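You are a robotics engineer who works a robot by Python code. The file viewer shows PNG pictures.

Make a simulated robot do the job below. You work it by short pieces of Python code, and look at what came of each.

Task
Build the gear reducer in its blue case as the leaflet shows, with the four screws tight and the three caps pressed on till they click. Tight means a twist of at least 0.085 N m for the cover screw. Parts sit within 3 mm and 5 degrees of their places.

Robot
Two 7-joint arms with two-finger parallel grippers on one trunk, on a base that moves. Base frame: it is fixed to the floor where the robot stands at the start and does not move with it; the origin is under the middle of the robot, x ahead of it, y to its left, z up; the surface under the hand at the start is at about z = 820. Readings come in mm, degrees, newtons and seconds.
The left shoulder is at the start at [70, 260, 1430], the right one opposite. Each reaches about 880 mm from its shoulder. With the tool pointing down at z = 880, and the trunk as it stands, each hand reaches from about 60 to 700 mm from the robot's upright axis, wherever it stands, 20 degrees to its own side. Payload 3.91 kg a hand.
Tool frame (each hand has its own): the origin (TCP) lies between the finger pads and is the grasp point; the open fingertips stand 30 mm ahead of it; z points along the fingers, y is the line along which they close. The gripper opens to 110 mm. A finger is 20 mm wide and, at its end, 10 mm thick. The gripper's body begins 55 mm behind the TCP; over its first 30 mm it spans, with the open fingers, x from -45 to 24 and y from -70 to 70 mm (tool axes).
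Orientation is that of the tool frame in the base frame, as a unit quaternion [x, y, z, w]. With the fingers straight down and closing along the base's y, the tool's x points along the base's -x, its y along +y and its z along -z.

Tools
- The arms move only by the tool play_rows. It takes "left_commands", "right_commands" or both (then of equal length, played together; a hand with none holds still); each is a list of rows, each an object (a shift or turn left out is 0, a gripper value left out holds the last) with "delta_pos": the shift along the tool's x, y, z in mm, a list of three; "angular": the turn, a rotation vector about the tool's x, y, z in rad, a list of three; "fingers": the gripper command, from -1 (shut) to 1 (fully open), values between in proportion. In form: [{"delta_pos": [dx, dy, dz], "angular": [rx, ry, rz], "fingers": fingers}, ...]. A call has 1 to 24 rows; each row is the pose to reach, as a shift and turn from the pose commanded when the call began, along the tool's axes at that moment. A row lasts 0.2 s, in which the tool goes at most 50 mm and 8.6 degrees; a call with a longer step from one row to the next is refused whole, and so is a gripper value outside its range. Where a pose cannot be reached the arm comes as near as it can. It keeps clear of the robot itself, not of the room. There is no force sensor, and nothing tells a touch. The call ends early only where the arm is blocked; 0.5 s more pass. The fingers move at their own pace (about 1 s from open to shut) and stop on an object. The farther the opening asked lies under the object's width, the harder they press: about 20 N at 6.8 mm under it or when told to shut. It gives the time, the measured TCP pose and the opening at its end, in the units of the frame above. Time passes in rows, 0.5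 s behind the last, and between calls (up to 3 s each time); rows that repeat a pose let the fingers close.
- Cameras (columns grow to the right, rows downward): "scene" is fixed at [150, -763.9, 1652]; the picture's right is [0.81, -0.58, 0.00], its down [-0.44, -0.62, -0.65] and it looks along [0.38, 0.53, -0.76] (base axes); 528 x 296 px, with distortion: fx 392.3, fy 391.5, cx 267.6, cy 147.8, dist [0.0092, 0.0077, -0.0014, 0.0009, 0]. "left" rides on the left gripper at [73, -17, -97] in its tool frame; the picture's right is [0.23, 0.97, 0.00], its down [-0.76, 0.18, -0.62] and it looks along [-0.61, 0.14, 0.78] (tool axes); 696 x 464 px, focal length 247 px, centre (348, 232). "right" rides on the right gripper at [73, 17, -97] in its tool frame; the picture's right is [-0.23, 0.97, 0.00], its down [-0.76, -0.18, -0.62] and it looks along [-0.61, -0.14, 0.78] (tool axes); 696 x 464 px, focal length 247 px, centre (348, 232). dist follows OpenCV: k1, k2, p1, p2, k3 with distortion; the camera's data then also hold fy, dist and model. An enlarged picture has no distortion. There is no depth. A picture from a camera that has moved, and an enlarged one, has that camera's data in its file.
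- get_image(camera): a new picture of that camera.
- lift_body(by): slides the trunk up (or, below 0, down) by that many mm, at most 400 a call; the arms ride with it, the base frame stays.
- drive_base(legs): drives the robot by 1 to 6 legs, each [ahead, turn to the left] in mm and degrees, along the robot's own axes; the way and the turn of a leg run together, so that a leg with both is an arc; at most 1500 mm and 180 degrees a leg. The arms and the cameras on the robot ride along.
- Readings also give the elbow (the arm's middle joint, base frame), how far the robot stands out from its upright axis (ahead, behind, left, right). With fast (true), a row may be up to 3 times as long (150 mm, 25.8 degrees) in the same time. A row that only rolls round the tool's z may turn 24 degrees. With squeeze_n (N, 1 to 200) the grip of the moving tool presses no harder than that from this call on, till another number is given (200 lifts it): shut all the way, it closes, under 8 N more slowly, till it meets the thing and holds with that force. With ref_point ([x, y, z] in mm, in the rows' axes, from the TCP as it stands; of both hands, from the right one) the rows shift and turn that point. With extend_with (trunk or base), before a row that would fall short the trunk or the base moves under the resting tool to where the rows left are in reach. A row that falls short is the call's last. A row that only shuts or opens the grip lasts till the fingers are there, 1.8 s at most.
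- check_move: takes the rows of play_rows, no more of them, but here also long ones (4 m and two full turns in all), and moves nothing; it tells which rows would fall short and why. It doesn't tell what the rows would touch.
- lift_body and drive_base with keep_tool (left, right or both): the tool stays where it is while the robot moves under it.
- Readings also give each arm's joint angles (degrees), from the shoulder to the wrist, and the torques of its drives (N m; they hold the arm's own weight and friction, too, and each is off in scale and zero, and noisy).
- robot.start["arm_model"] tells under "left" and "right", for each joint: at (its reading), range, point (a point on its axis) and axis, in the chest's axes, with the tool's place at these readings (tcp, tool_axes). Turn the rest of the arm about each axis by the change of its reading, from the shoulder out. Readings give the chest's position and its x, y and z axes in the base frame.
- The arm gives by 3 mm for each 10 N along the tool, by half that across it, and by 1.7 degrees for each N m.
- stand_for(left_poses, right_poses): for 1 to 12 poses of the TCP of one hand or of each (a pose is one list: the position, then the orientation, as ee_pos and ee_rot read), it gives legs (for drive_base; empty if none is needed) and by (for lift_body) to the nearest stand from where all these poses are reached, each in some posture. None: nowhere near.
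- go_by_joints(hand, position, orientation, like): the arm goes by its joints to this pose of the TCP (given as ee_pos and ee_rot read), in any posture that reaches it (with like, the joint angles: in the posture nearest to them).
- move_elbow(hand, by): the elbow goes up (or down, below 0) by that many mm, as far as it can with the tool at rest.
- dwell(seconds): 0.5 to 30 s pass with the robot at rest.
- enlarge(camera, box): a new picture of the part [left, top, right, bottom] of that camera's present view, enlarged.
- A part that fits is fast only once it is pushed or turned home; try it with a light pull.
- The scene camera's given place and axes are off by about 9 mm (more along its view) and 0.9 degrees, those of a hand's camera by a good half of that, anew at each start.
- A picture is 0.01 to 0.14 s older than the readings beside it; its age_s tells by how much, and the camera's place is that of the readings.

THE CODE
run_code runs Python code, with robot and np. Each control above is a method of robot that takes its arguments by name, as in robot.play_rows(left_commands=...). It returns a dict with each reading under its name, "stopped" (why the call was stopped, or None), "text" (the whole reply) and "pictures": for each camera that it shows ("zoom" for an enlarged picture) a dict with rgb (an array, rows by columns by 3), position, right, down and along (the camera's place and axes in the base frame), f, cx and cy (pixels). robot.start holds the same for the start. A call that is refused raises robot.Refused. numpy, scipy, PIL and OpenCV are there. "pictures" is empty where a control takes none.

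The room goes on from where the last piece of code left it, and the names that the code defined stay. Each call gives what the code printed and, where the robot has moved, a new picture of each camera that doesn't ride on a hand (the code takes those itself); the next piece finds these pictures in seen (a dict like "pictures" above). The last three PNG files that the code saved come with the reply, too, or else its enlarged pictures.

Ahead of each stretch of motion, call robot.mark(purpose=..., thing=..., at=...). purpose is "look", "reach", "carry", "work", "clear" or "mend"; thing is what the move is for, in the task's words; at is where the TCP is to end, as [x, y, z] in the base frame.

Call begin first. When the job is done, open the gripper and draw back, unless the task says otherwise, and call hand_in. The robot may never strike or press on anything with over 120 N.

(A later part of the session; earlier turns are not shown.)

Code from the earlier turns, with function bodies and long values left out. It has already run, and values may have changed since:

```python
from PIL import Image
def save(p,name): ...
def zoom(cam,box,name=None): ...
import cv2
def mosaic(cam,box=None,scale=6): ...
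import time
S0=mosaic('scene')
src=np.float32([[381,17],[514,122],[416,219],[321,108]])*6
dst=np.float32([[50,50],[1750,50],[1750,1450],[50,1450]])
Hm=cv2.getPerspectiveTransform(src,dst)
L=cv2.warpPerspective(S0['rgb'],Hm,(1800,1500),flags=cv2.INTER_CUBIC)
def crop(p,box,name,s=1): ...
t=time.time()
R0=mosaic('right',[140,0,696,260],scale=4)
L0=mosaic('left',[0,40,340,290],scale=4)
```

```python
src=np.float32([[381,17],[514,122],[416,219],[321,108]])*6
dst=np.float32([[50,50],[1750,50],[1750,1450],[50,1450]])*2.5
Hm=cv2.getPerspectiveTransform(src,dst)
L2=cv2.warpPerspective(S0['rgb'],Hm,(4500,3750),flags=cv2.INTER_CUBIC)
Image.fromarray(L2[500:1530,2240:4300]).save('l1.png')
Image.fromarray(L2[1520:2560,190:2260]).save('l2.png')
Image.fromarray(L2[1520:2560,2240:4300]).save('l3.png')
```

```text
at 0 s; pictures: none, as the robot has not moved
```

View /workdir/runs/start0/l1.png

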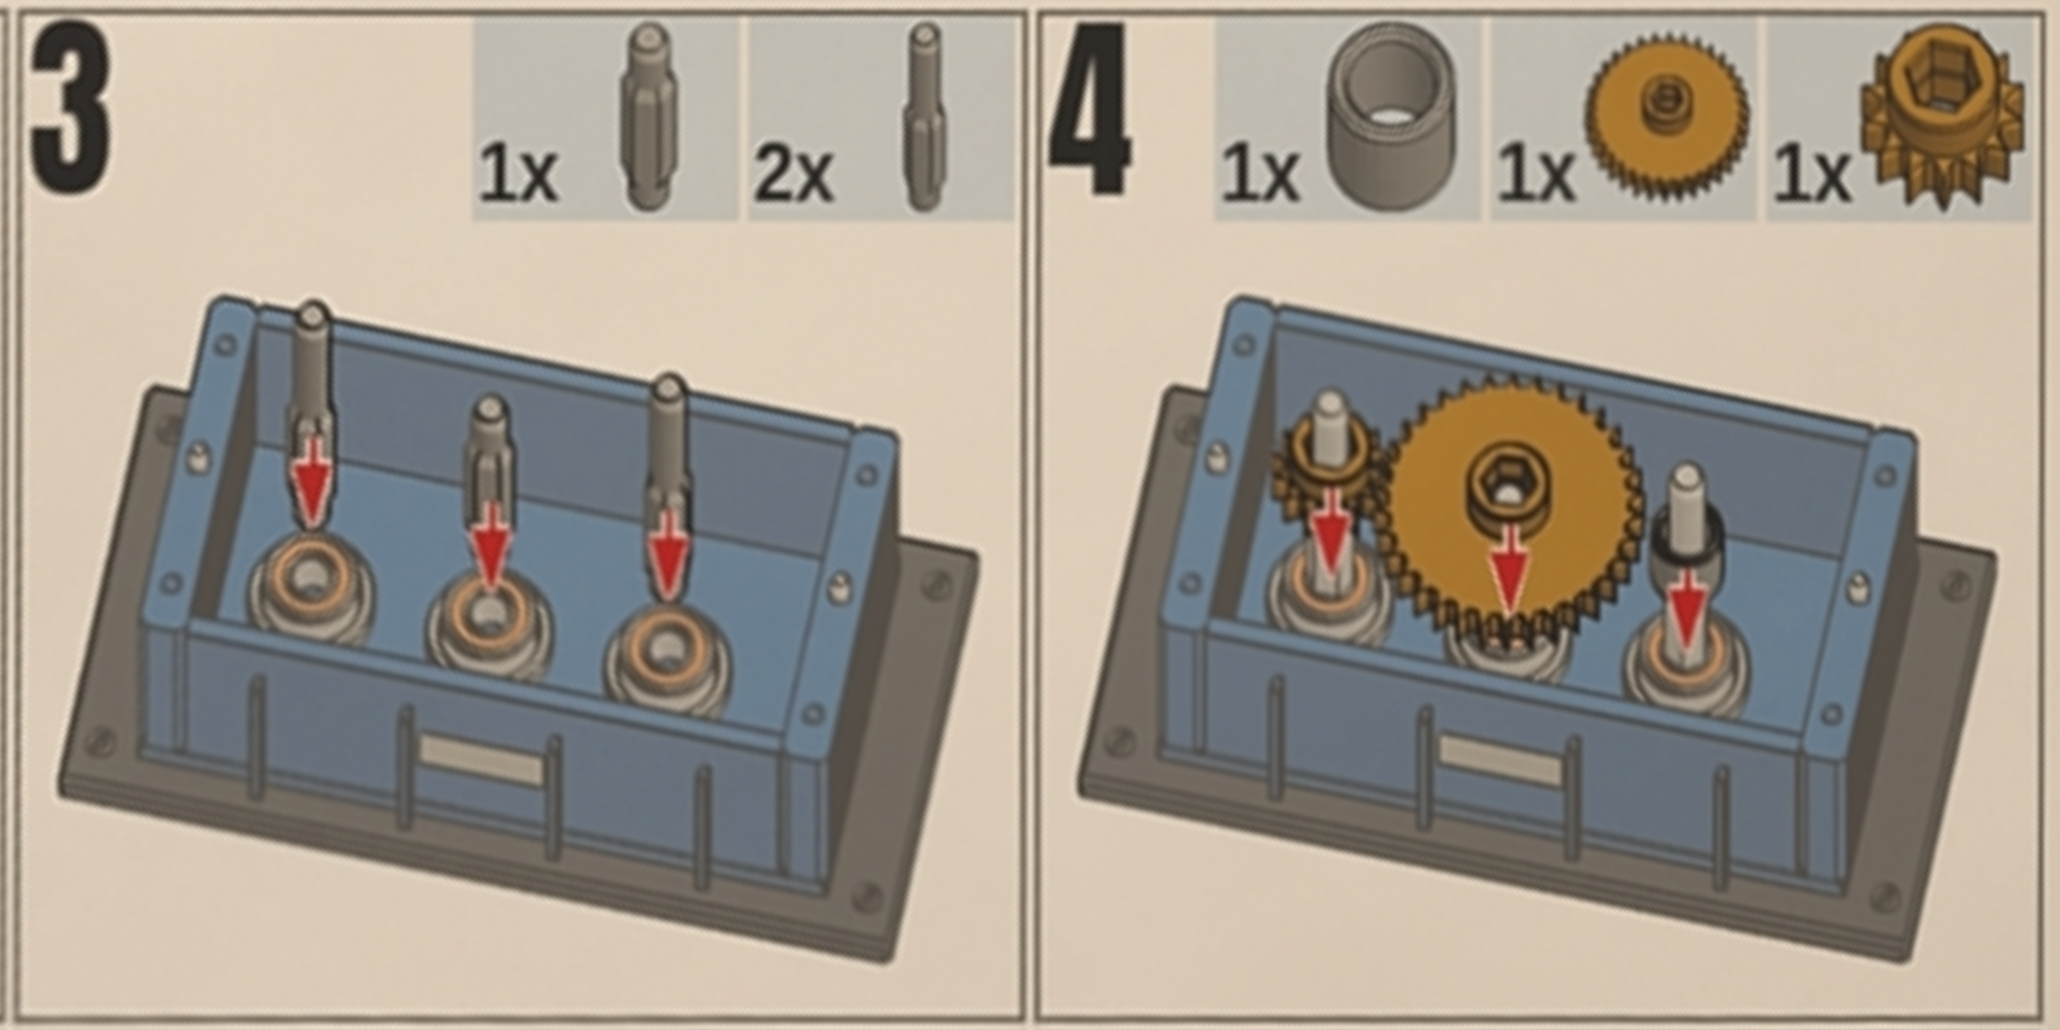

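View /workdir/runs/start0/l2.png

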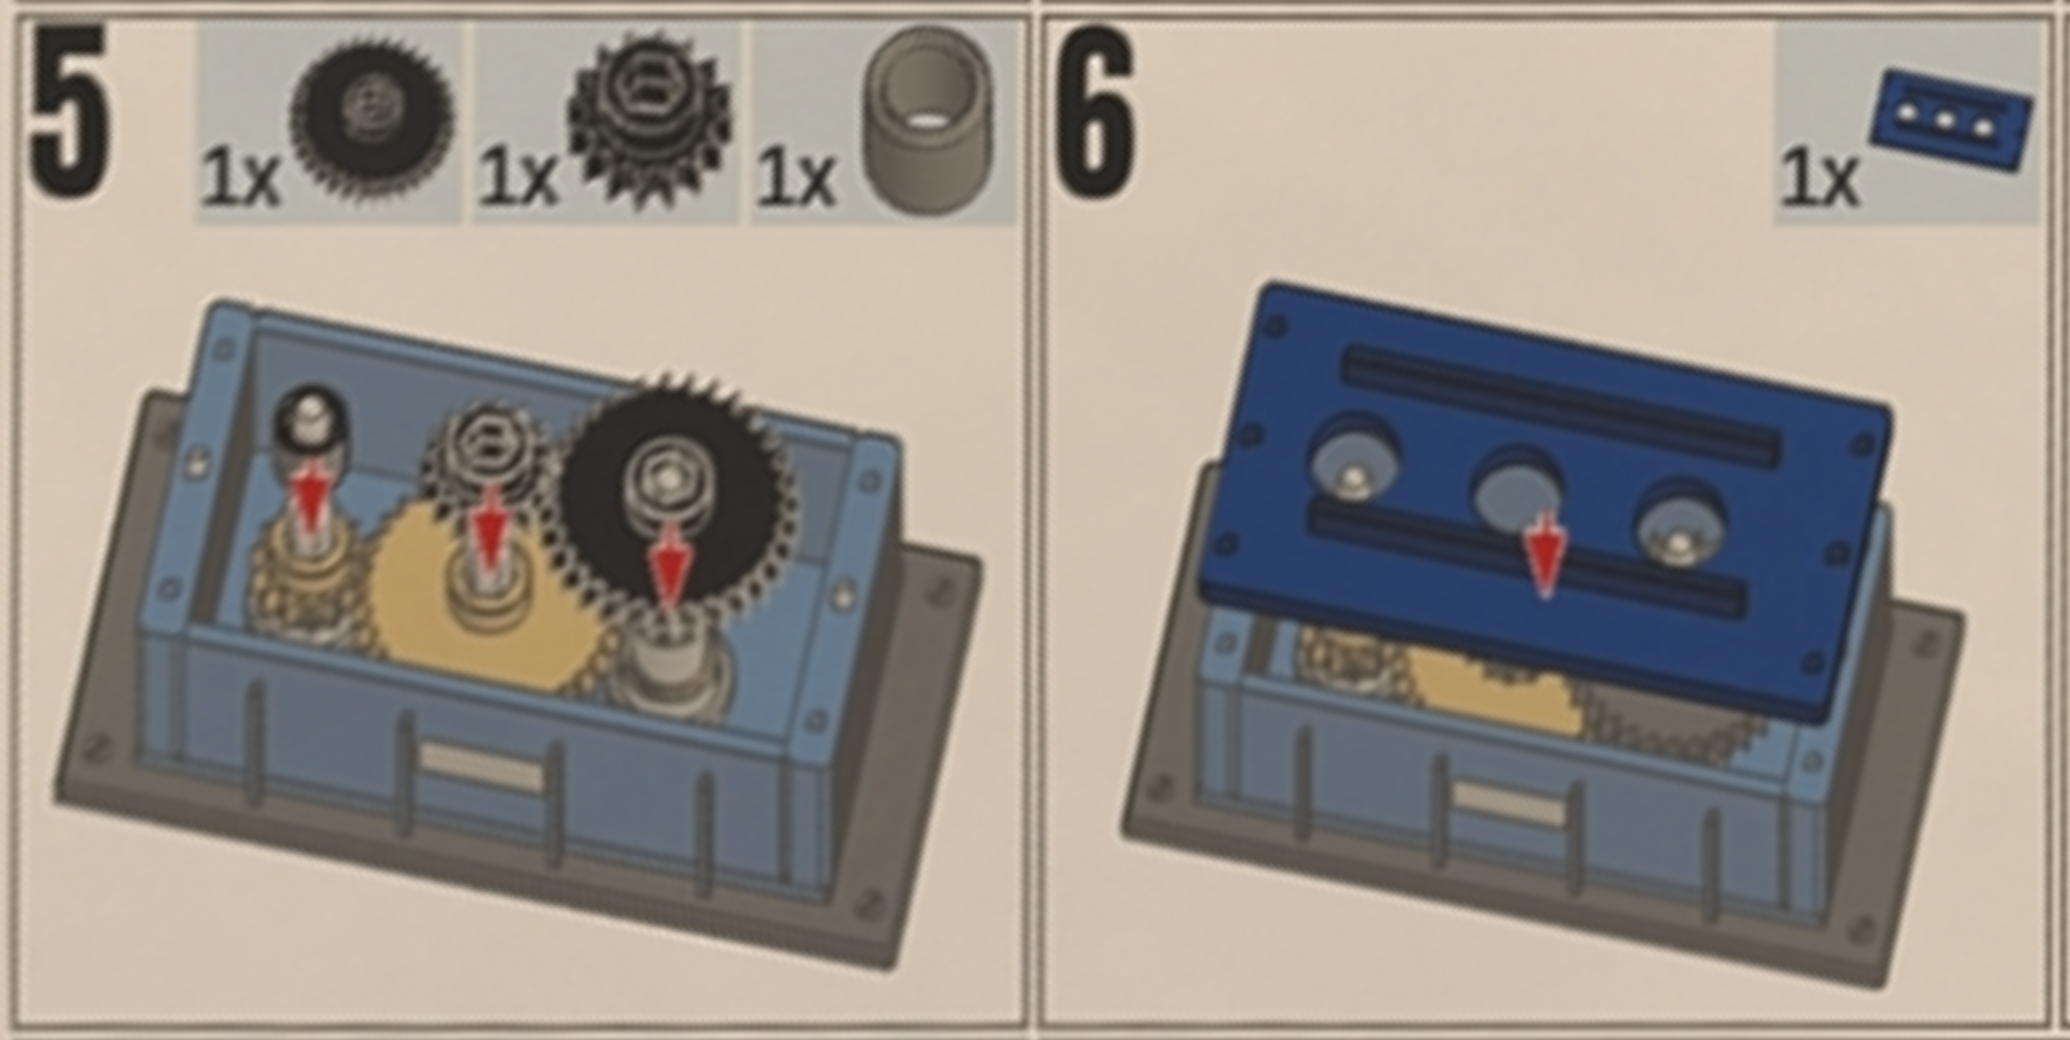

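View /workdir/runs/start0/l3.png

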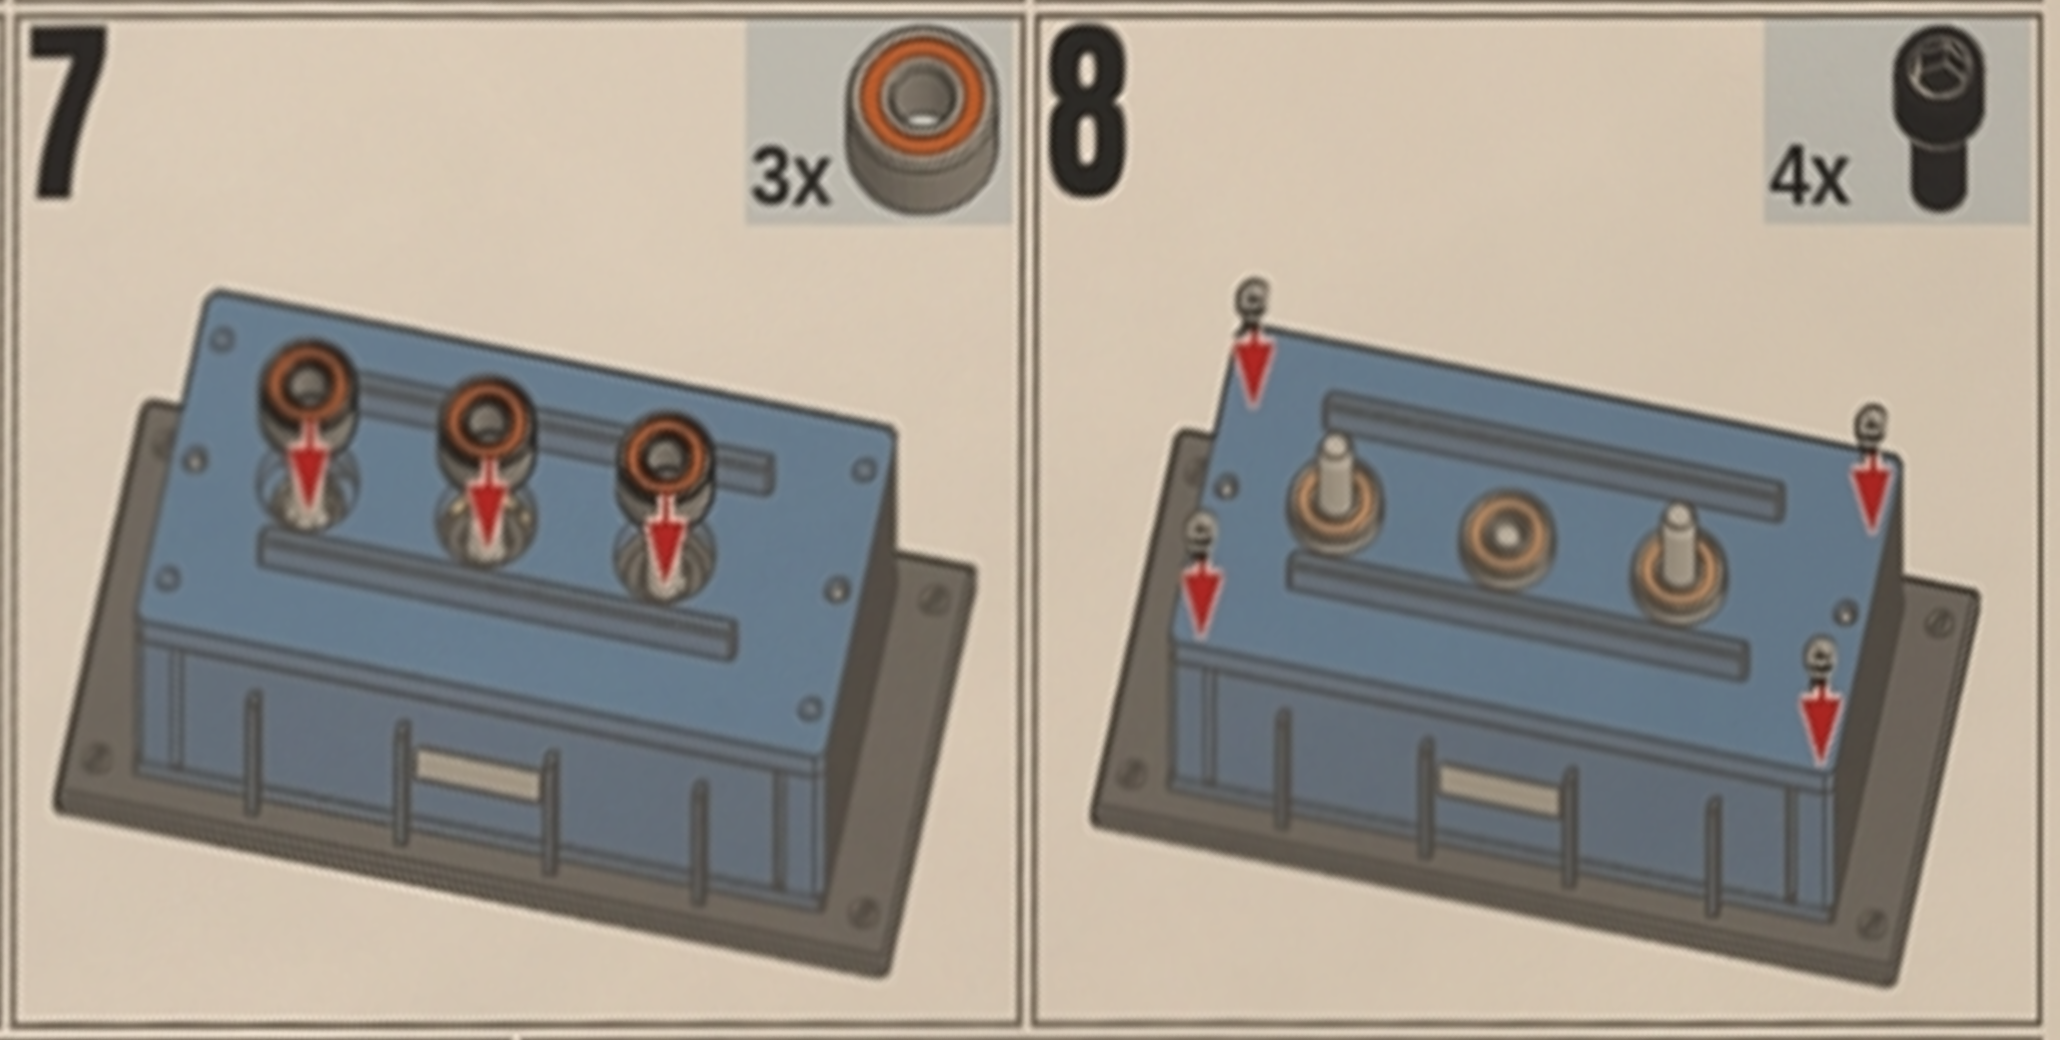

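```python
from scipy.spatial.transform import Rotation as Rot
from scipy.optimize import least_squares
np.set_printoptions(precision=2,suppress=True,linewidth=160)
def c1(u,v): return (750+u/1.4,80+v/1.4)
def c2(u,v): return (1100+u/1.5,540+v/1.5)
def c3(u,v): return (1400+u/1.3,1050+v/1.3)
oS=dict(b1=c1(335,231),s1=c1(332,328),r1=c1(418,484),s2=c1(362,657),yel=c1(663,150),b2=c1(742,295),gp=c1(913,375),kp=c1(1064,179),b3=c1(1255,365),kg=c1(1238,537),
 sh1=c1(677,218),sh2=c1(741,371),sh3=c1(792,396),rk1=c1(838,629),
 ringA=c2(405,407),ringB=c2(482,544),ringC=c2(566,690),pinA=c2(341,178),pinC=c2(648,705),hA0=c2(210,241),hA1=c2(472,154),hC0=c2(502,779),hC1=c2(791,667),ps0=c2(501,1001),ps1=c2(863,855),
 cA0=c2(798,173),cAm=c2(914,133),cA1=c2(1027,95),cC0=c2(1134,650),cCm=c2(1260,600),cC1=c2(1382,552),boA=c2(970,208),boB=c2(1061,332),boC=c2(1159,464),
 b5=c3(489,231),b6=c3(137,505),r2=c3(707,593),sc1=c3(721,149),sc2=c3(789,248),sc3=c3(863,353),sc4=c3(939,464),sr1=c3(675,108),sr2=c3(982,554),kh1=c3(1295,520),kh2=c3(1413,675),khole=c3(1352,598))
oR=dict(pinC=(933,69),pinA=(1680,17),hC1=(929,239),hA1=(1602,197),ps1=(863,268),b5=(684,304),r2=(362,320),sr1=(744,504),sr2=(369,524),cC0=(918,534),cCm=(917,626),cC1=(917,708),cA0=(1414,508),cAm=(1386,603),
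 kh1=(313,703),kh2=(209,708),rk1=(1881,240),sh3=(2199,259),gp=(2068,457),kg=(1644,635),b3=(1781,728),kp=(2108,685),b4=(2186,750),ringC=(1088,68),boC=(1042,619),boB=(1171,612),khole=(262,706),sc1=(685,516),sc2=(595,520),sc3=(505,524),sc4=(416,528))
oL=dict(s2=(442,120),r1=(736,349),s1=(959,433),b1=(1111,528),yel=(1061,749),sh3=(237,564),sh2=(465,579),sh1=(575,661),rk1=(348,454),gp=(657,686),kg=(368,702),b3=(589,821),cA0=(7,511),cAm=(42,586),cA1=(74,655))
def camR(p):
    M=np.array([p['right'],p['down'],p['along']],float).T
    U,_,Vt=np.linalg.svd(M); return U@Vt
def proj(p,X):
    X=np.asarray(X,float); c=(X-p['position'])@camR(p)
    return np.stack([p['f']*c[...,0]/c[...,2]+p['cx'],p['f']*c[...,1]/c[...,2]+p['cy']],-1)
def ray(p,uv):
    uv=np.asarray(uv,float)
    d=np.stack([(uv[...,0]-p['cx'])/p['f'],(uv[...,1]-p['cy'])/p['f'],np.ones(uv.shape[:-1])],-1)@camR(p).T
    return d/np.linalg.norm(d,axis=-1,keepdims=True)
def onz(p,uv,z):
    d=ray(p,uv); t=(z-p['position'][2])/d[...,2]
    return p['position']+d*t[...,None]
def adj(p,x):
    q=dict(p); Rm=Rot.from_rotvec(x[3:6]).as_matrix()@camR(p)
    q['position']=p['position']+x[:3]; q['right'],q['down'],q['along']=Rm.T
    return q
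cams=[S0,R0,L0]; obs=[oS,oR,oL]
names=[n for n in oS if n in oR or n in oL]
X0=np.array([onz(S0,oS[n],840) for n in names])
def res(x):
    r=[];X=x[18:].reshape(-1,3)
    for i,(p,o) in enumerate(zip(cams,obs)):
        q=adj(p,x[6*i:6*i+6]); idx=[k for k,n in enumerate(names) if n in o]
        r.append(((proj(q,X[idx])-np.array([o[names[k]] for k in idx]))/1.0).ravel())
        s=[5.2,3,3][i]; a=np.radians([.52,.3,.3][i])
        r.append(x[6*i:6*i+3]/s); r.append(x[6*i+3:6*i+6]/a)
    return np.concatenate(r)
sol=least_squares(res,np.r_[np.zeros(18),X0.ravel()],loss='soft_l1',x_scale='jac')
for i in range(3): print(sol.x[6*i:6*i+3],np.degrees(sol.x[6*i+3:6*i+6]))
print('rms',np.sqrt(np.mean(sol.fun**2)))
P=dict(zip(names,sol.x[18:].reshape(-1,3)))
for n in names: print(n,P[n])
S0a,R0a,L0a=[adj(p,sol.x[6*i:6*i+6]) for i,p in enumerate(cams)]
```

```text
[-1.72  5.48 -3.03] [-0.74 -0.01 -0.31]
[ 5.93 -2.23 -2.18] [-0.25 -0.01  0.22]
[-3.04  0.54  5.51] [-0.02  0.02 -0.55]
rms 0.4567728405139232
b1 [545.04 379.77 840.79]
s1 [511.69 313.82 846.29]
r1 [499.19 219.63 836.57]
s2 [433.81 134.1  845.11]
yel [687.17 357.57 836.84]
gp [682.57 154.13 847.22]
kp [800.66 221.14 853.09]
b3 [800.2   87.72 840.78]
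kg [728.05   1.96 846.59]
sh1 [605.46 185.59 931.93]
sh2 [595.33 128.6  903.  ]
sh3 [585.61  71.98 931.96]
rk1 [581.    47.29 845.03]
ringC [ 464.78 -241.58  848.54]
pinA [491.39 -87.89 913.06]
pinC [ 454.61 -298.7   911.31]
hA1 [533.05 -93.73 903.89]
hC1 [ 495.78 -306.12  904.07]
ps1 [ 504.96 -328.7   834.95]
cA0 [ 642.32 -112.83  848.8 ]
cAm [ 683.3  -120.19  849.34]
cA1 [ 724.44 -127.84  849.5 ]
cC0 [ 605.12 -324.95  848.71]
cCm [ 646.14 -332.56  849.38]
cC1 [ 687.48 -339.68  848.98]
boB [ 665.93 -216.68  849.45]
boC [ 656.24 -275.18  848.73]
b5 [ 500.55 -400.21  840.54]
r2 [ 477.28 -528.38  837.83]
sc1 [ 574.88 -423.11  848.42]
sc2 [ 567.65 -462.1   848.84]
sc3 [ 560.76 -501.58  848.86]
sc4 [ 553.75 -540.85  848.55]
sr1 [ 578.79 -398.26  837.53]
sr2 [ 549.47 -565.7   837.67]
kh1 [ 611.76 -616.87  869.18]
kh2 [ 603.01 -666.24  869.32]
khole [ 607.59 -641.63  868.19]
at 0 s; pictures: none, as the robot has not moved
```

```python
from scipy.ndimage import map_coordinates, gaussian_filter, gaussian_filter1d
def rect(p,c,half,z,res=0.1,ang=0.0):
    # top view: image right = -y, image up = +x (rotated by ang deg about z)
    hx,hy=(half,half) if np.isscalar(half) else half
    u=np.arange(-hy,hy,res); v=np.arange(-hx,hx,res)
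    U,V=np.meshgrid(u,v); a=np.radians(ang)
    dx=-V; dy=-U
    X=np.stack([c[0]+np.cos(a)*dx-np.sin(a)*dy,c[1]+np.sin(a)*dx+np.cos(a)*dy,np.full_like(U,z)],-1)
    uv=proj(p,X).astype(np.float32)
    return cv2.remap(p['rgb'],uv[...,0],uv[...,1],cv2.INTER_CUBIC)
def grid(im,res,step=5):
    im=im.copy(); h,w=im.shape[:2]; ov=im.copy()
    for k in range(-60,61):
        x=int(round(w/2+k*step/res)); y=int(round(h/2+k*step/res))
        col=(255,255,0) if k==0 else (0,255,0)
        cv2.line(ov,(x,0),(x,h),col,1); cv2.line(ov,(0,y),(w,y),col,1)
    return cv2.addWeighted(ov,0.35,im,0.65,0)
def sheet(ims,name,cols=4):
    h=max(i.shape[0] for i in ims); w=max(i.shape[1] for i in ims)
    rows=(len(ims)+cols-1)//cols
    out=np.zeros((rows*(h+4),min(cols,len(ims))*(w+4),3),np.uint8)
    for k,i in enumerate(ims): out[(k//cols)*(h+4):(k//cols)*(h+4)+i.shape[0],(k%cols)*(w+4):(k%cols)*(w+4)+i.shape[1]]=i
    Image.fromarray(out).save(name)
ims=[]
for n,p in [('ringC',S0a),('ringC',R0a),('b5',S0a),('b5',R0a),('r2',S0a),('s2',S0a),('gp',S0a),('kp',S0a),('boB',S0a),('sh3',S0a),('sc2',S0a),('pinC',S0a)]:
    ims.append(grid(rect(p,P[n],25,P[n][2],0.11),0.11))
sheet(ims,'a.png')
```

```text
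at 0 s; pictures: a.png
```

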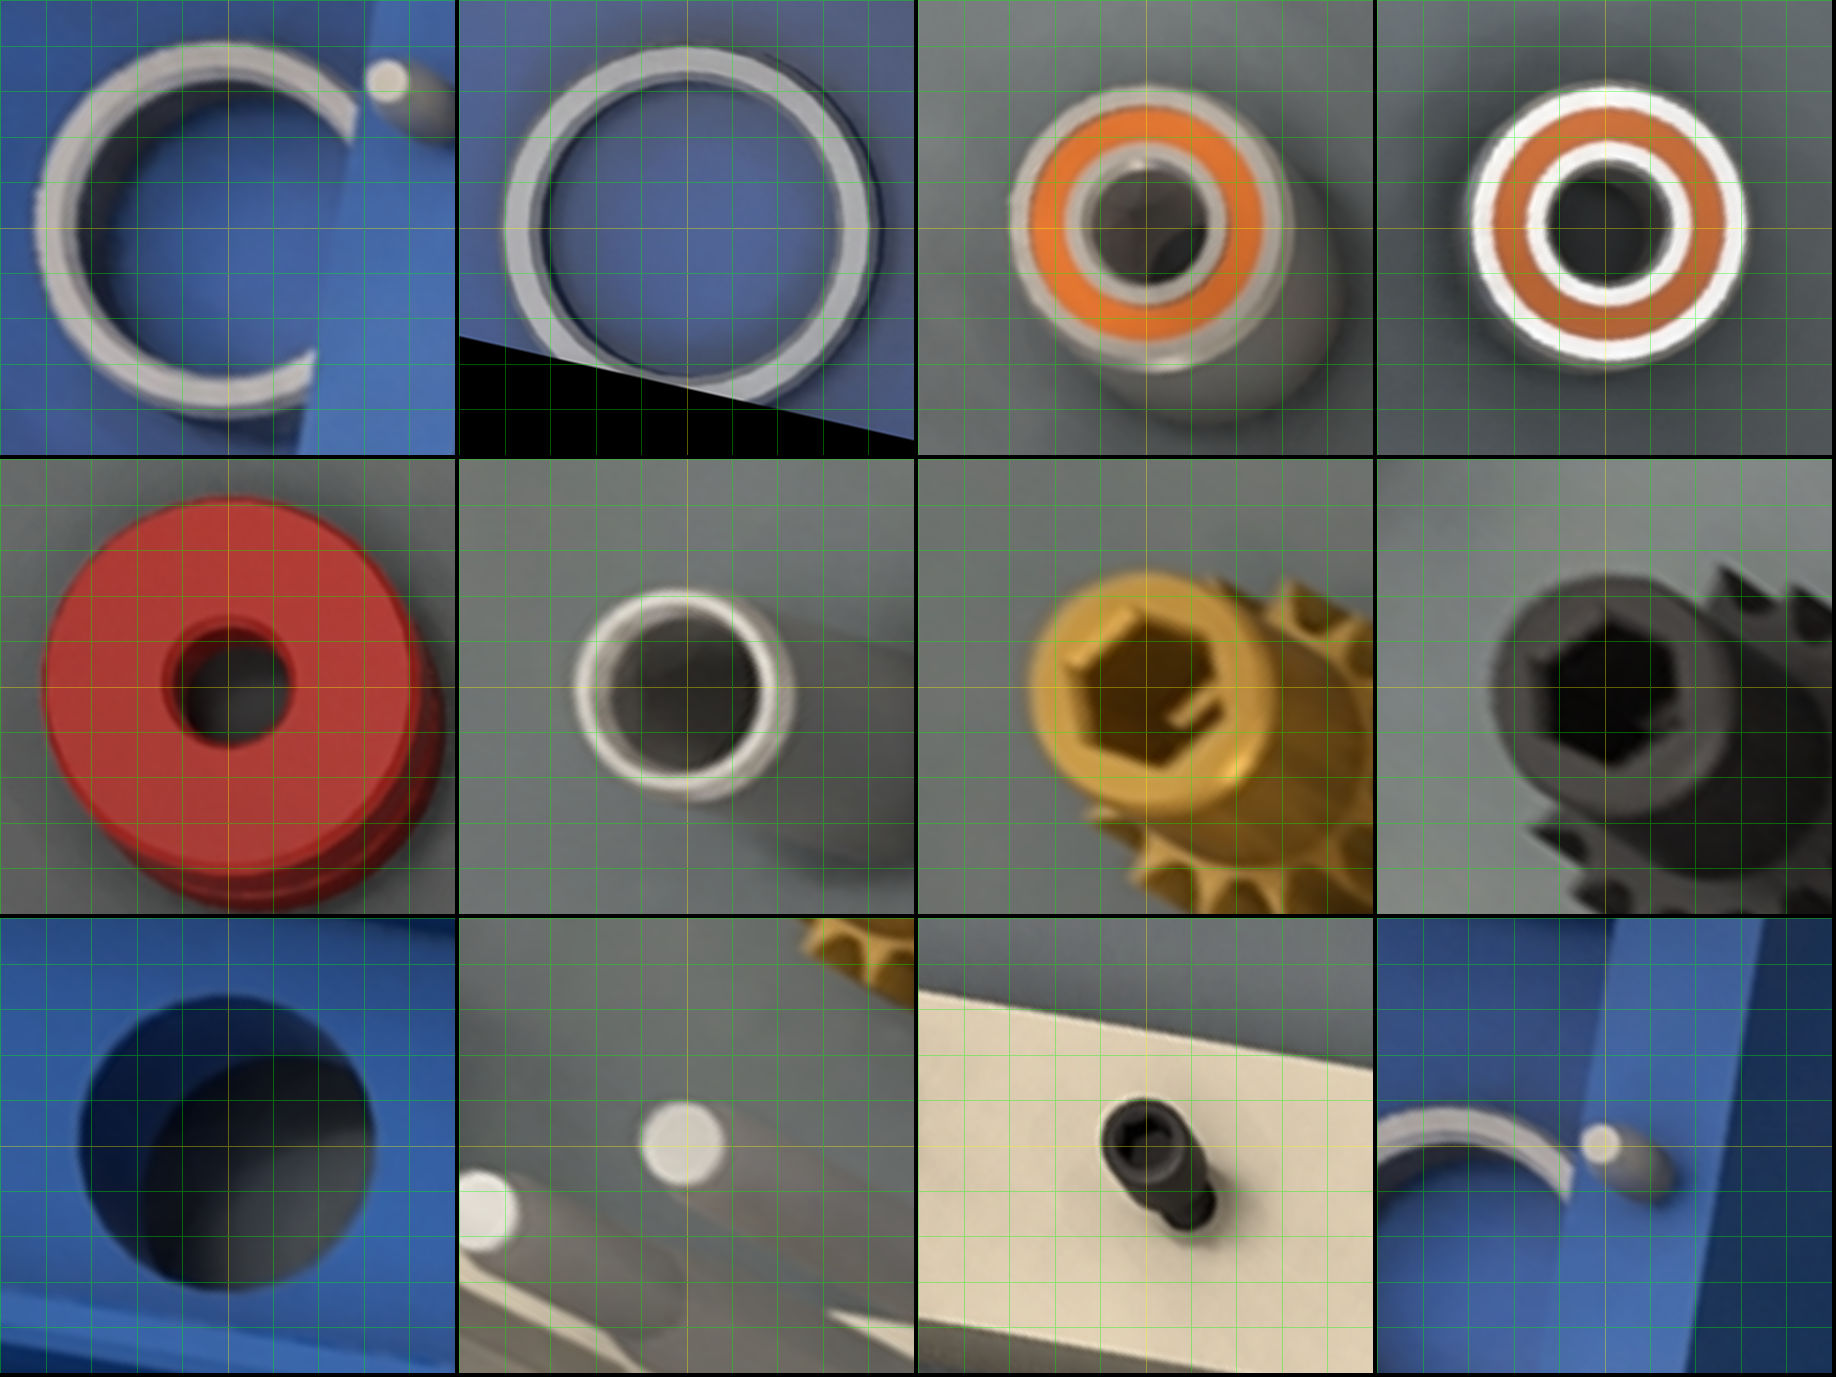

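```python
np.set_printoptions(precision=4,suppress=True,linewidth=160)
for k,v in robot.start.items():
    if k not in('pictures','arm_model','text'): print(k,v)
print({k:v for k,v in robot.start['pictures']['scene'].items() if k!='rgb'})
for c in ['left','right']:
    r=robot.get_image(camera=c); print(r.keys()); print({k:v for k,v in r['pictures'][c].items() if k!='rgb'})
print({k:v for k,v in R0.items() if k!='rgb'})
print({k:v for k,v in L0.items() if k!='rgb'})
print([m for m in dir(robot) if not m.startswith('_')])
r=robot.check_move(right_commands=[{'delta_pos':[0,0,10]}]); print(r)
RF=mosaic('right',[100,100,696,400],scale=3); LF=mosaic('left',[60,100,640,400],scale=3)
save(RF,'a.png'); save(LF,'b.png')
```

```text
stopped None
time_s 0.0
left_ee_pos [396.7, 482.9, 1172.5]
left_ee_rot [0.0, 1.0, 0.0, 0.0]
left_opening 109.8
left_joint angles [-38.9, 122.8, 13.6, 119.0, -52.4, 8.5, 137.1]
left_joint torques [10.22, 14.07, 5.58, -2.04, 0.04, -0.07, -0.02]
left_elbow [226.6, 573.1, 1572.3]
right_ee_pos [529.6, -344.7, 1203.6]
right_ee_rot [0.0, 1.0, 0.0, 0.0]
right_opening 110.1
right_joint angles [111.1, 42.4, -117.9, 99.9, -74.3, 12.9, 145.6]
right_joint torques [21.14, -2.24, 4.37, -0.19, 0.05, 0.03, -0.28]
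right_elbow [350.5, -496.5, 1522.6]
trunk travel left (down, up) [-940.0, 0.0]
robot x, y, heading [-1.6, -1.9, -0.0]
stands out [584.0, 284.0, 658.0, 576.0]
chest position [-0.3, 0.7, 1430.3]
chest axes [[1.0, 0.0, -0.0002], [0.0, 1.0, -0.0001], [0.0002, 0.0001, 1.0]]
{'position': array([ 150. , -763.9, 1652. ]), 'right': array([ 0.8115, -0.5843,  0.    ]), 'down': array([-0.4449, -0.6179, -0.6482]), 'along': array([ 0.3788,  0.526 , -0.7615]), 'f': 392.3, 'cx': 267.6, 'cy': 147.8, 'fy': 391.5, 'dist': array([ 0.0092,  0.0077, -0.0014,  0.0009,  0.    ]), 'model': 'radial', 'age_s': 0.023}
dict_keys(['stopped', 'text', 'taken', 'pictures'])
{'position': array([ 322.9,  465.1, 1270.4]), 'right': array([-0.2269,  0.9739,  0.    ]), 'down': array([0.762 , 0.1775, 0.6227]), 'along': array([ 0.6065,  0.1413, -0.7825]), 'f': 246.6, 'cx': 348.0, 'cy': 232.0, 'age_s': 0.052}
dict_keys(['stopped', 'text', 'taken', 'pictures'])
{'position': array([ 457.9, -328.2, 1300.7]), 'right': array([0.2268, 0.9739, 0.0015]), 'down': array([ 0.7609, -0.1781,  0.624 ]), 'along': array([ 0.608 , -0.1405, -0.7815]), 'f': 246.6, 'cx': 348.0, 'cy': 232.0, 'age_s': 0.026}
{'position': array([ 457.9, -328.2, 1300.7]), 'right': array([0.2268, 0.9739, 0.0015]), 'down': array([ 0.7609, -0.1781,  0.624 ]), 'along': array([ 0.608 , -0.1405, -0.7815]), 'f': 986.4, 'cx': 832, 'cy': 928, 'age_s': 0.026}
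{'position': array([ 322.9,  465.1, 1270.4]), 'right': array([-0.2269,  0.9739,  0.    ]), 'down': array([0.762 , 0.1775, 0.6227]), 'along': array([ 0.6065,  0.1413, -0.7825]), 'f': 986.4, 'cx': 1392, 'cy': 768, 'age_s': 0.052}
['Refused', 'start']
{'stopped': None, 'text': 'every row is in reach', 'every row is in reach': '', 'pictures': {}}
at 0 s; pictures: scene, a.png, b.png
```

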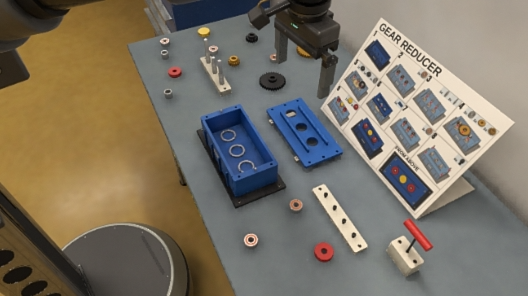

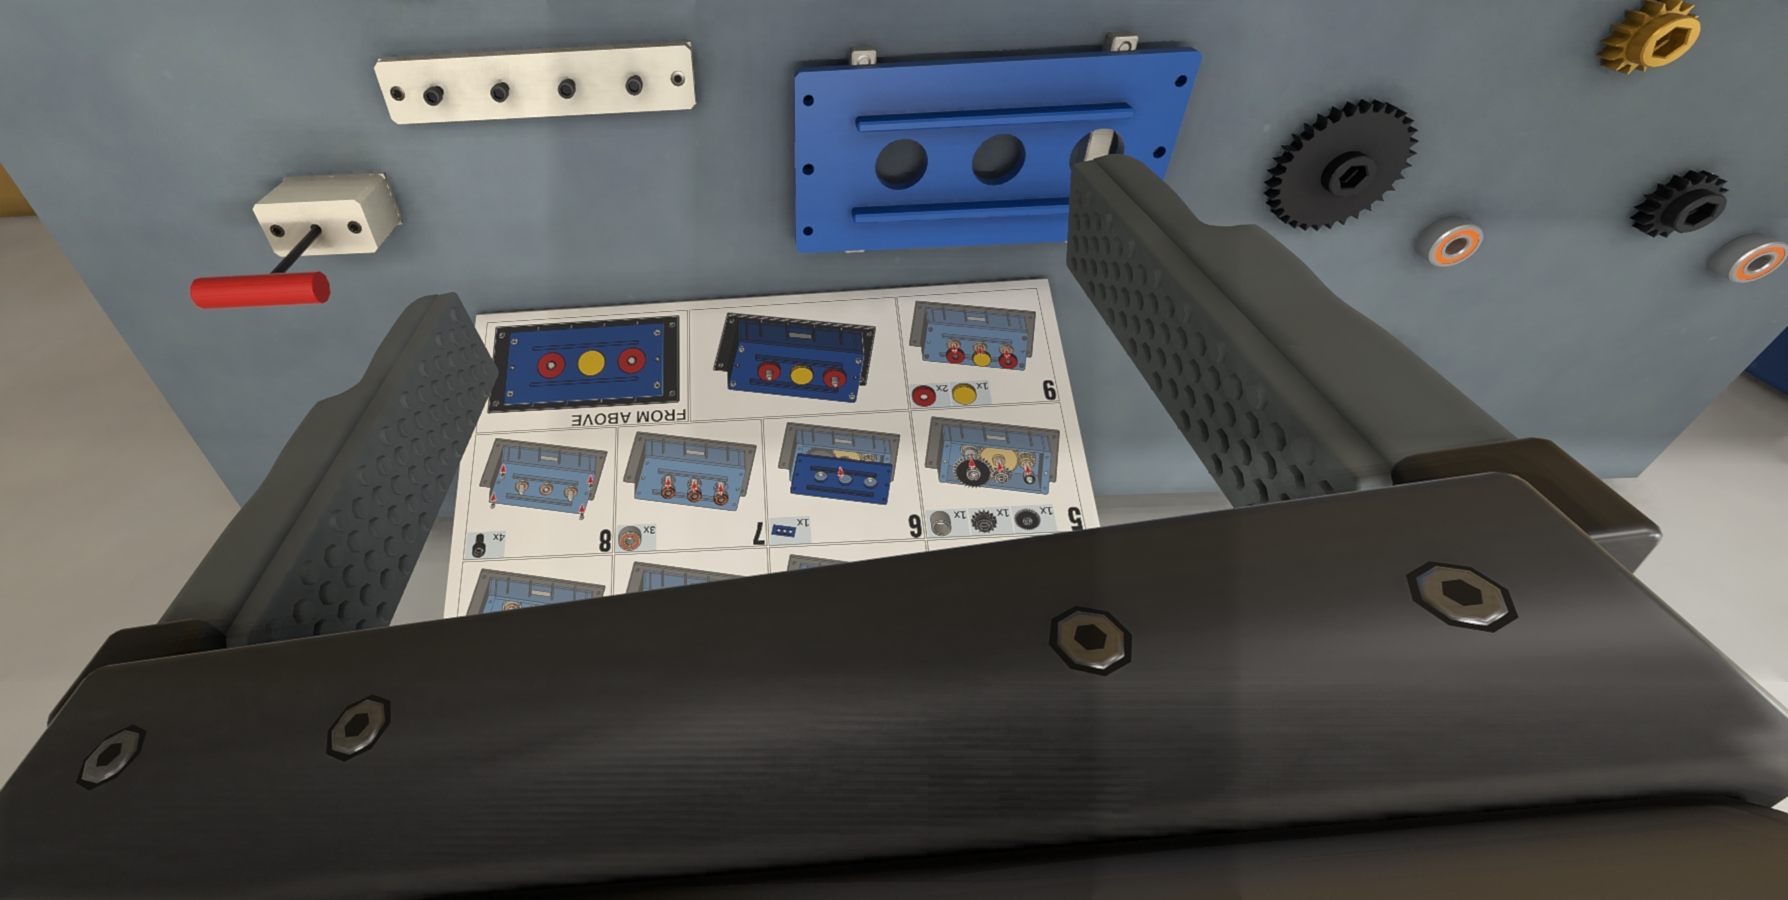

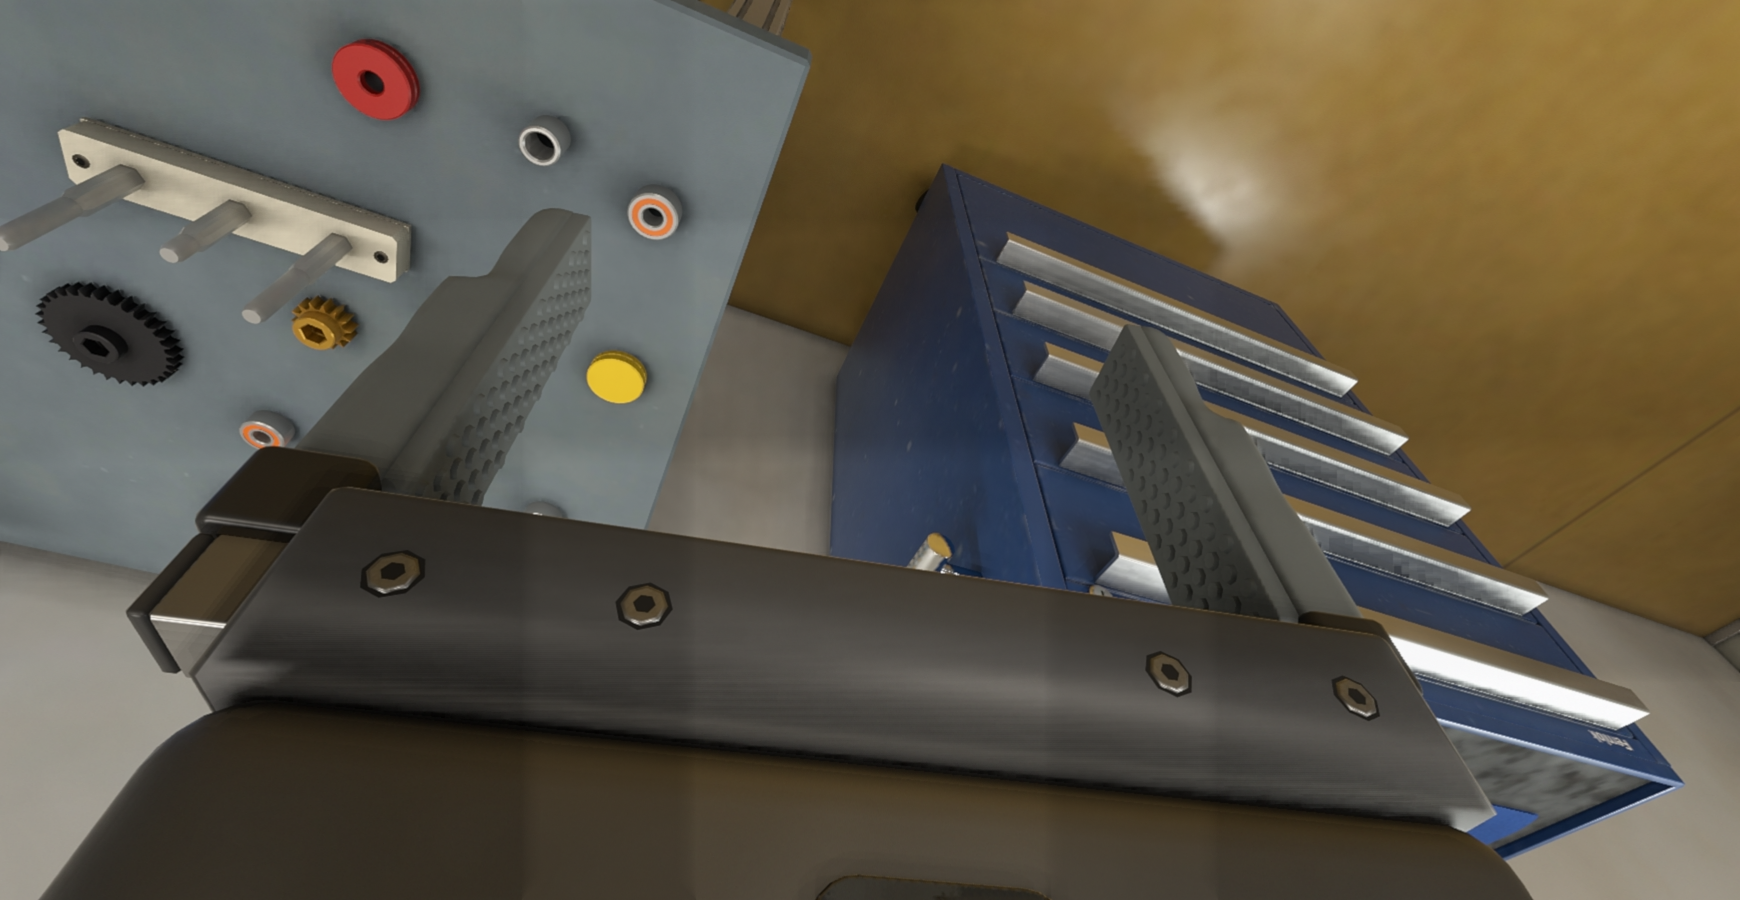

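```python
np.set_printoptions(precision=2,suppress=True,linewidth=160)
def nomcam(h):
    s=1 if h=='right' else -1
    # tool axes; from the left start picture (tool = diag(-1,1,-1))
    right=np.array([-0.2269*s,0.9739,0]); down=np.array([-0.762,-0.1775*s,-0.6227]); along=np.array([-0.6065,-0.1413*s,0.7825])
    return dict(position=np.array([73,17.*s,-97]),right=right,down=down,along=along)
def toolview(p,h,cal=None):
    q=dict(p); q.update(cal if cal is not None else nomcam(h)); return q
def zoomat(cam,uv,scale=6):
    W,H=(528,296) if cam=='scene' else (696,464)
    w,h=W/scale,H/scale
    x=float(np.clip(uv[0]-w/2,0,W-w)); y=float(np.clip(uv[1]-h/2,0,H-h))
    return zoom(cam,[x,y,x+w,y+h])
def ticks(p,step=50):
    im=p['rgb'].copy() if isinstance(p,dict) else p.copy()
    for x in range(0,im.shape[1],step):
        cv2.line(im,(x,0),(x,6),(0,255,0),1); cv2.putText(im,str(x),(x+2,16),0,0.35,(0,255,0),1)
    for y in range(0,im.shape[0],step):
        cv2.line(im,(0,y),(6,y),(0,255,0),1); cv2.putText(im,str(y),(8,y+4),0,0.35,(0,255,0),1)
    return im
FZ={}
for h in ['left','right']:
    base=toolview(dict(f=246.6,cx=348,cy=232),h)
    for s in (-1,1):
        uv=proj(base,[0,55*s,25]); z=zoomat(h,uv); FZ[h,s]=z
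        print(h,s,z['f'],z['cx'],z['cy'],proj(toolview(z,h),[[10,55*s,30],[-10,55*s,30]]).ravel())
sheet([ticks(FZ[k]) for k in FZ],'a.png',2)
```

```text
left -1 1479.3 937.8 530.5 [363.75 107.3  365.49 299.06]
left 1 1479.3 -180.6 306.7 [378.34 123.53 293.95 278.44]
right -1 1479.3 876.6 306.7 [317.66 123.53 402.05 278.44]
right 1 1479.3 -241.8 530.5 [332.25 107.3  330.51 299.06]
at 0 s; pictures: a.png
```

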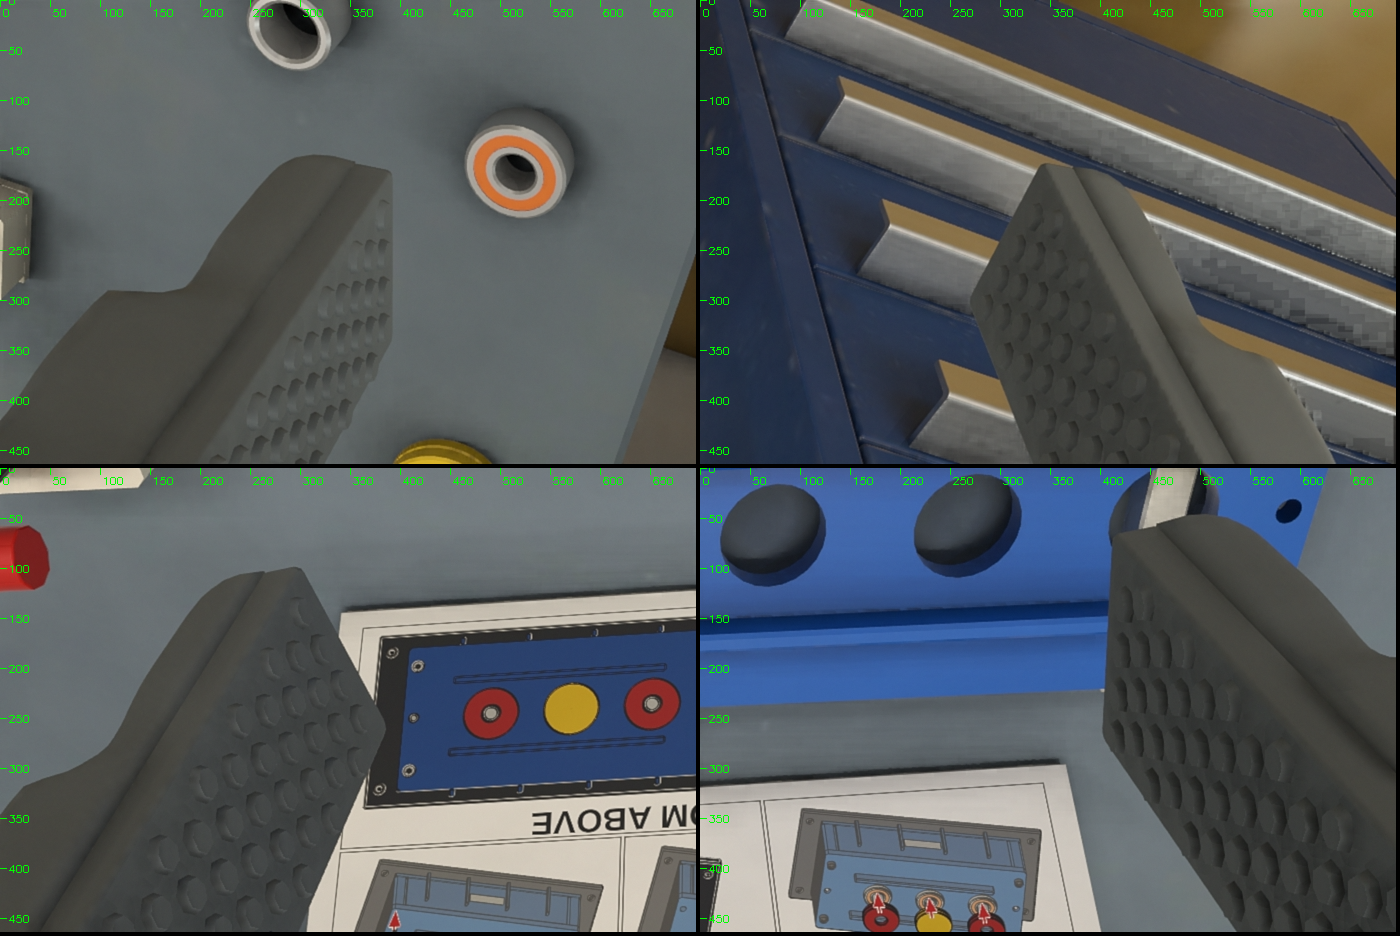

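```python
fobs={('left',-1):[(392,169),(392,343)],('left',1):[(342,162),(269,299)],('right',-1):[(302,98),(387,260)],('right',1):[(413,65),(402,266)]}
sobs={'right':(RF,[(110,757),(358,727),(1090,640),(1462,596)]),'left':(LF,[(393,573),(644,605),(1169,673),(1356,696)])}
def toolpose_from_pic(p,h):
    n=nomcam(h); Rt=camR(p)@camR(n).T
    return p['position']-Rt@n['position'],Rt
def worldcam(p,cal,pos,Rt):
    q=dict(p); Rm=Rt@camR(cal); q['position']=pos+Rt@cal['position']; q['right'],q['down'],q['along']=Rm.T; return q
TP={}
for h,p in [('right',R0),('left',L0)]:
    pos,Rt=toolpose_from_pic(p,h); print(h,pos,np.degrees((Rot.from_matrix(Rt)*Rot.from_quat([0,1,0,0]).inv()).as_rotvec()))
    TP[h]=((pos+np.array(robot.start[h+'_ee_pos']))/2,Rot.from_quat([0,1,0,0]).as_matrix())
def res(x,pr=False):
    r=[];X=x[35:].reshape(-1,3)
    xs,y1,y2,zs,w=x[30:35]
    q=adj(S0,x[:6]); r+= [x[:3]/5.2,x[3:6]/np.radians(.52)]
    r.append((proj(q,X)-np.array([oS[n] for n in names])).ravel()/0.8)
    for i,(h,p,o) in enumerate([('right',R0,oR),('left',L0,oL)]):
        m=x[6+6*i:12+6*i]; cal=adj(nomcam(h),m); r+=[m[:3]/3,m[3:]/np.radians(.3)]
        e=x[18+6*i:24+6*i]; r+=[e[:3]/.5,e[3:]/np.radians(.06)]
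        q=worldcam(p,cal,TP[h][0]+e[:3],Rot.from_rotvec(e[3:]).as_matrix()@TP[h][1])
        idx=[k for k,n in enumerate(names) if n in o]
        r.append((proj(q,X[idx])-np.array([o[names[k]] for k in idx])).ravel()/0.8)
        for s in (-1,1):
            d=proj(toolview(FZ[h,s],h,cal),[[w,55*s,30],[-w,55*s,30]])-np.array(fobs[h,s]); r.append(d.ravel()/1.5)
            if pr: print(h,s,d.ravel())
        d=proj(toolview(sobs[h][0],h,cal),[[xs,-y1,zs],[xs,-y2,zs],[xs,y2,zs],[xs,y1,zs]])-np.array(sobs[h][1]); r.append(d.ravel()/1.)
        if pr: print(h,'scr',d.ravel())
    r.append([(w-10)/0.3])
    return np.concatenate(r)
x0=np.r_[np.zeros(30),24,55,30,-62,10,np.array([P[n] for n in names]).ravel()]
sol=least_squares(res,x0,loss='soft_l1',x_scale='jac'); x=sol.x
res(x,True)
for i in range(5): print(x[6*i:6*i+3],np.degrees(x[6*i+3:6*i+6]))
print(x[30:35],np.sqrt(np.mean(sol.fun**2)))
C=np.linalg.inv(sol.jac.T@sol.jac); sd=np.sqrt(np.diag(C)); print(sd[:18]*np.tile([1,1,1,57.3,57.3,57.3],3), sd[35:38])
P=dict(zip(names,x[35:].reshape(-1,3)))
for n in names: print(n,P[n],end='; ')
CAL={'right':adj(nomcam('right'),x[6:12]),'left':adj(nomcam('left'),x[12:18])}; XS=x[:6].copy()
S0a=adj(S0,XS)
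```

```text
right [ 531.09 -345.09 1203.82] [ 0.06 -0.11  0.  ]
left [ 395.9  482.1 1173.4] [0. 0. 0.]
right -1 [-1.98 -0.35  0.45 -0.71]
right 1 [-0.1   0.98  0.81  2.82]
right scr [ 0.34 -0.09 -0.29  0.37 -0.03 -0.1   0.07 -0.54]
left -1 [ 0.19  0.55  0.04 -3.45]
left 1 [-0.17 -1.96 -0.63  0.45]
left scr [-0.08 -0.12  0.3   0.25  0.01 -0.18 -0.07  0.89]
[-1.68  1.07 -5.32] [-0.78  0.12 -0.2 ]
[-6.64 -3.82  7.98] [ 0.23 -0.07 -0.3 ]
[ 6.61 -1.57 -5.24] [-0.28  0.37  0.24]
[-0.18 -0.06  0.07] [-0.    0.03  0.04]
[ 0.2   0.05 -0.03] [ 0.01 -0.02  0.01]
[ 22.7   45.39  24.89 -62.86   9.58] 0.5980934559038878
[2.53 1.67 2.45 0.09 0.23 0.08 0.46 0.2  0.3  0.06 0.22 0.07 0.51 0.28 0.34 0.08 0.22 0.08] [1.54 0.78 1.61]
b1 [542.83 380.78 833.07]; s1 [509.26 314.02 839.05]; r1 [496.79 219.22 829.54]; s2 [431.21 132.92 838.6 ]; yel [686.04 359.26 828.57]; gp [681.68 154.49 839.28]; kp [799.59 221.22 845.54]; b3 [800.27  88.56 832.14]; kg [727.85   2.14 838.29]; sh1 [604.12 185.33 925.28]; sh2 [593.99 128.2  896.11]; sh3 [584.48  71.2  925.19]; rk1 [579.77  46.72 837.62]; ringC [ 463.94 -242.87  840.38]; pinA [490.46 -88.42 905.37]; pinC [ 453.94 -300.27  903.59]; hA1 [532.3  -94.23 896.12]; hC1 [ 495.34 -307.66  896.22]; ps1 [ 504.52 -330.39  826.61]; cA0 [ 641.94 -113.35  840.74]; cAm [ 683.23 -120.56  840.99]; cA1 [ 724.72 -128.1   840.84]; cC0 [ 605.28 -326.4   840.22]; cCm [ 646.59 -333.97  840.78]; cC1 [ 688.2  -341.05  840.27]; boB [ 666.23 -217.38  840.8 ]; boC [ 656.61 -276.23  840.1 ]; b5 [ 500.22 -402.29  832.25]; r2 [ 477.1  -531.27  829.57]; sc1 [ 575.07 -425.19  840.01]; sc2 [ 567.89 -464.44  840.46]; sc3 [ 561.04 -504.16  840.51]; sc4 [ 554.08 -543.68  840.22]; sr1 [ 578.94 -400.19  829.04]; sr2 [ 549.8  -568.71  829.29]; kh1 [ 612.63 -620.06  860.9 ]; kh2 [ 603.92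 -669.75  861.09]; khole [ 608.46 -644.97  859.92];
at 0 s; pictures: none, as the robot has not moved
```

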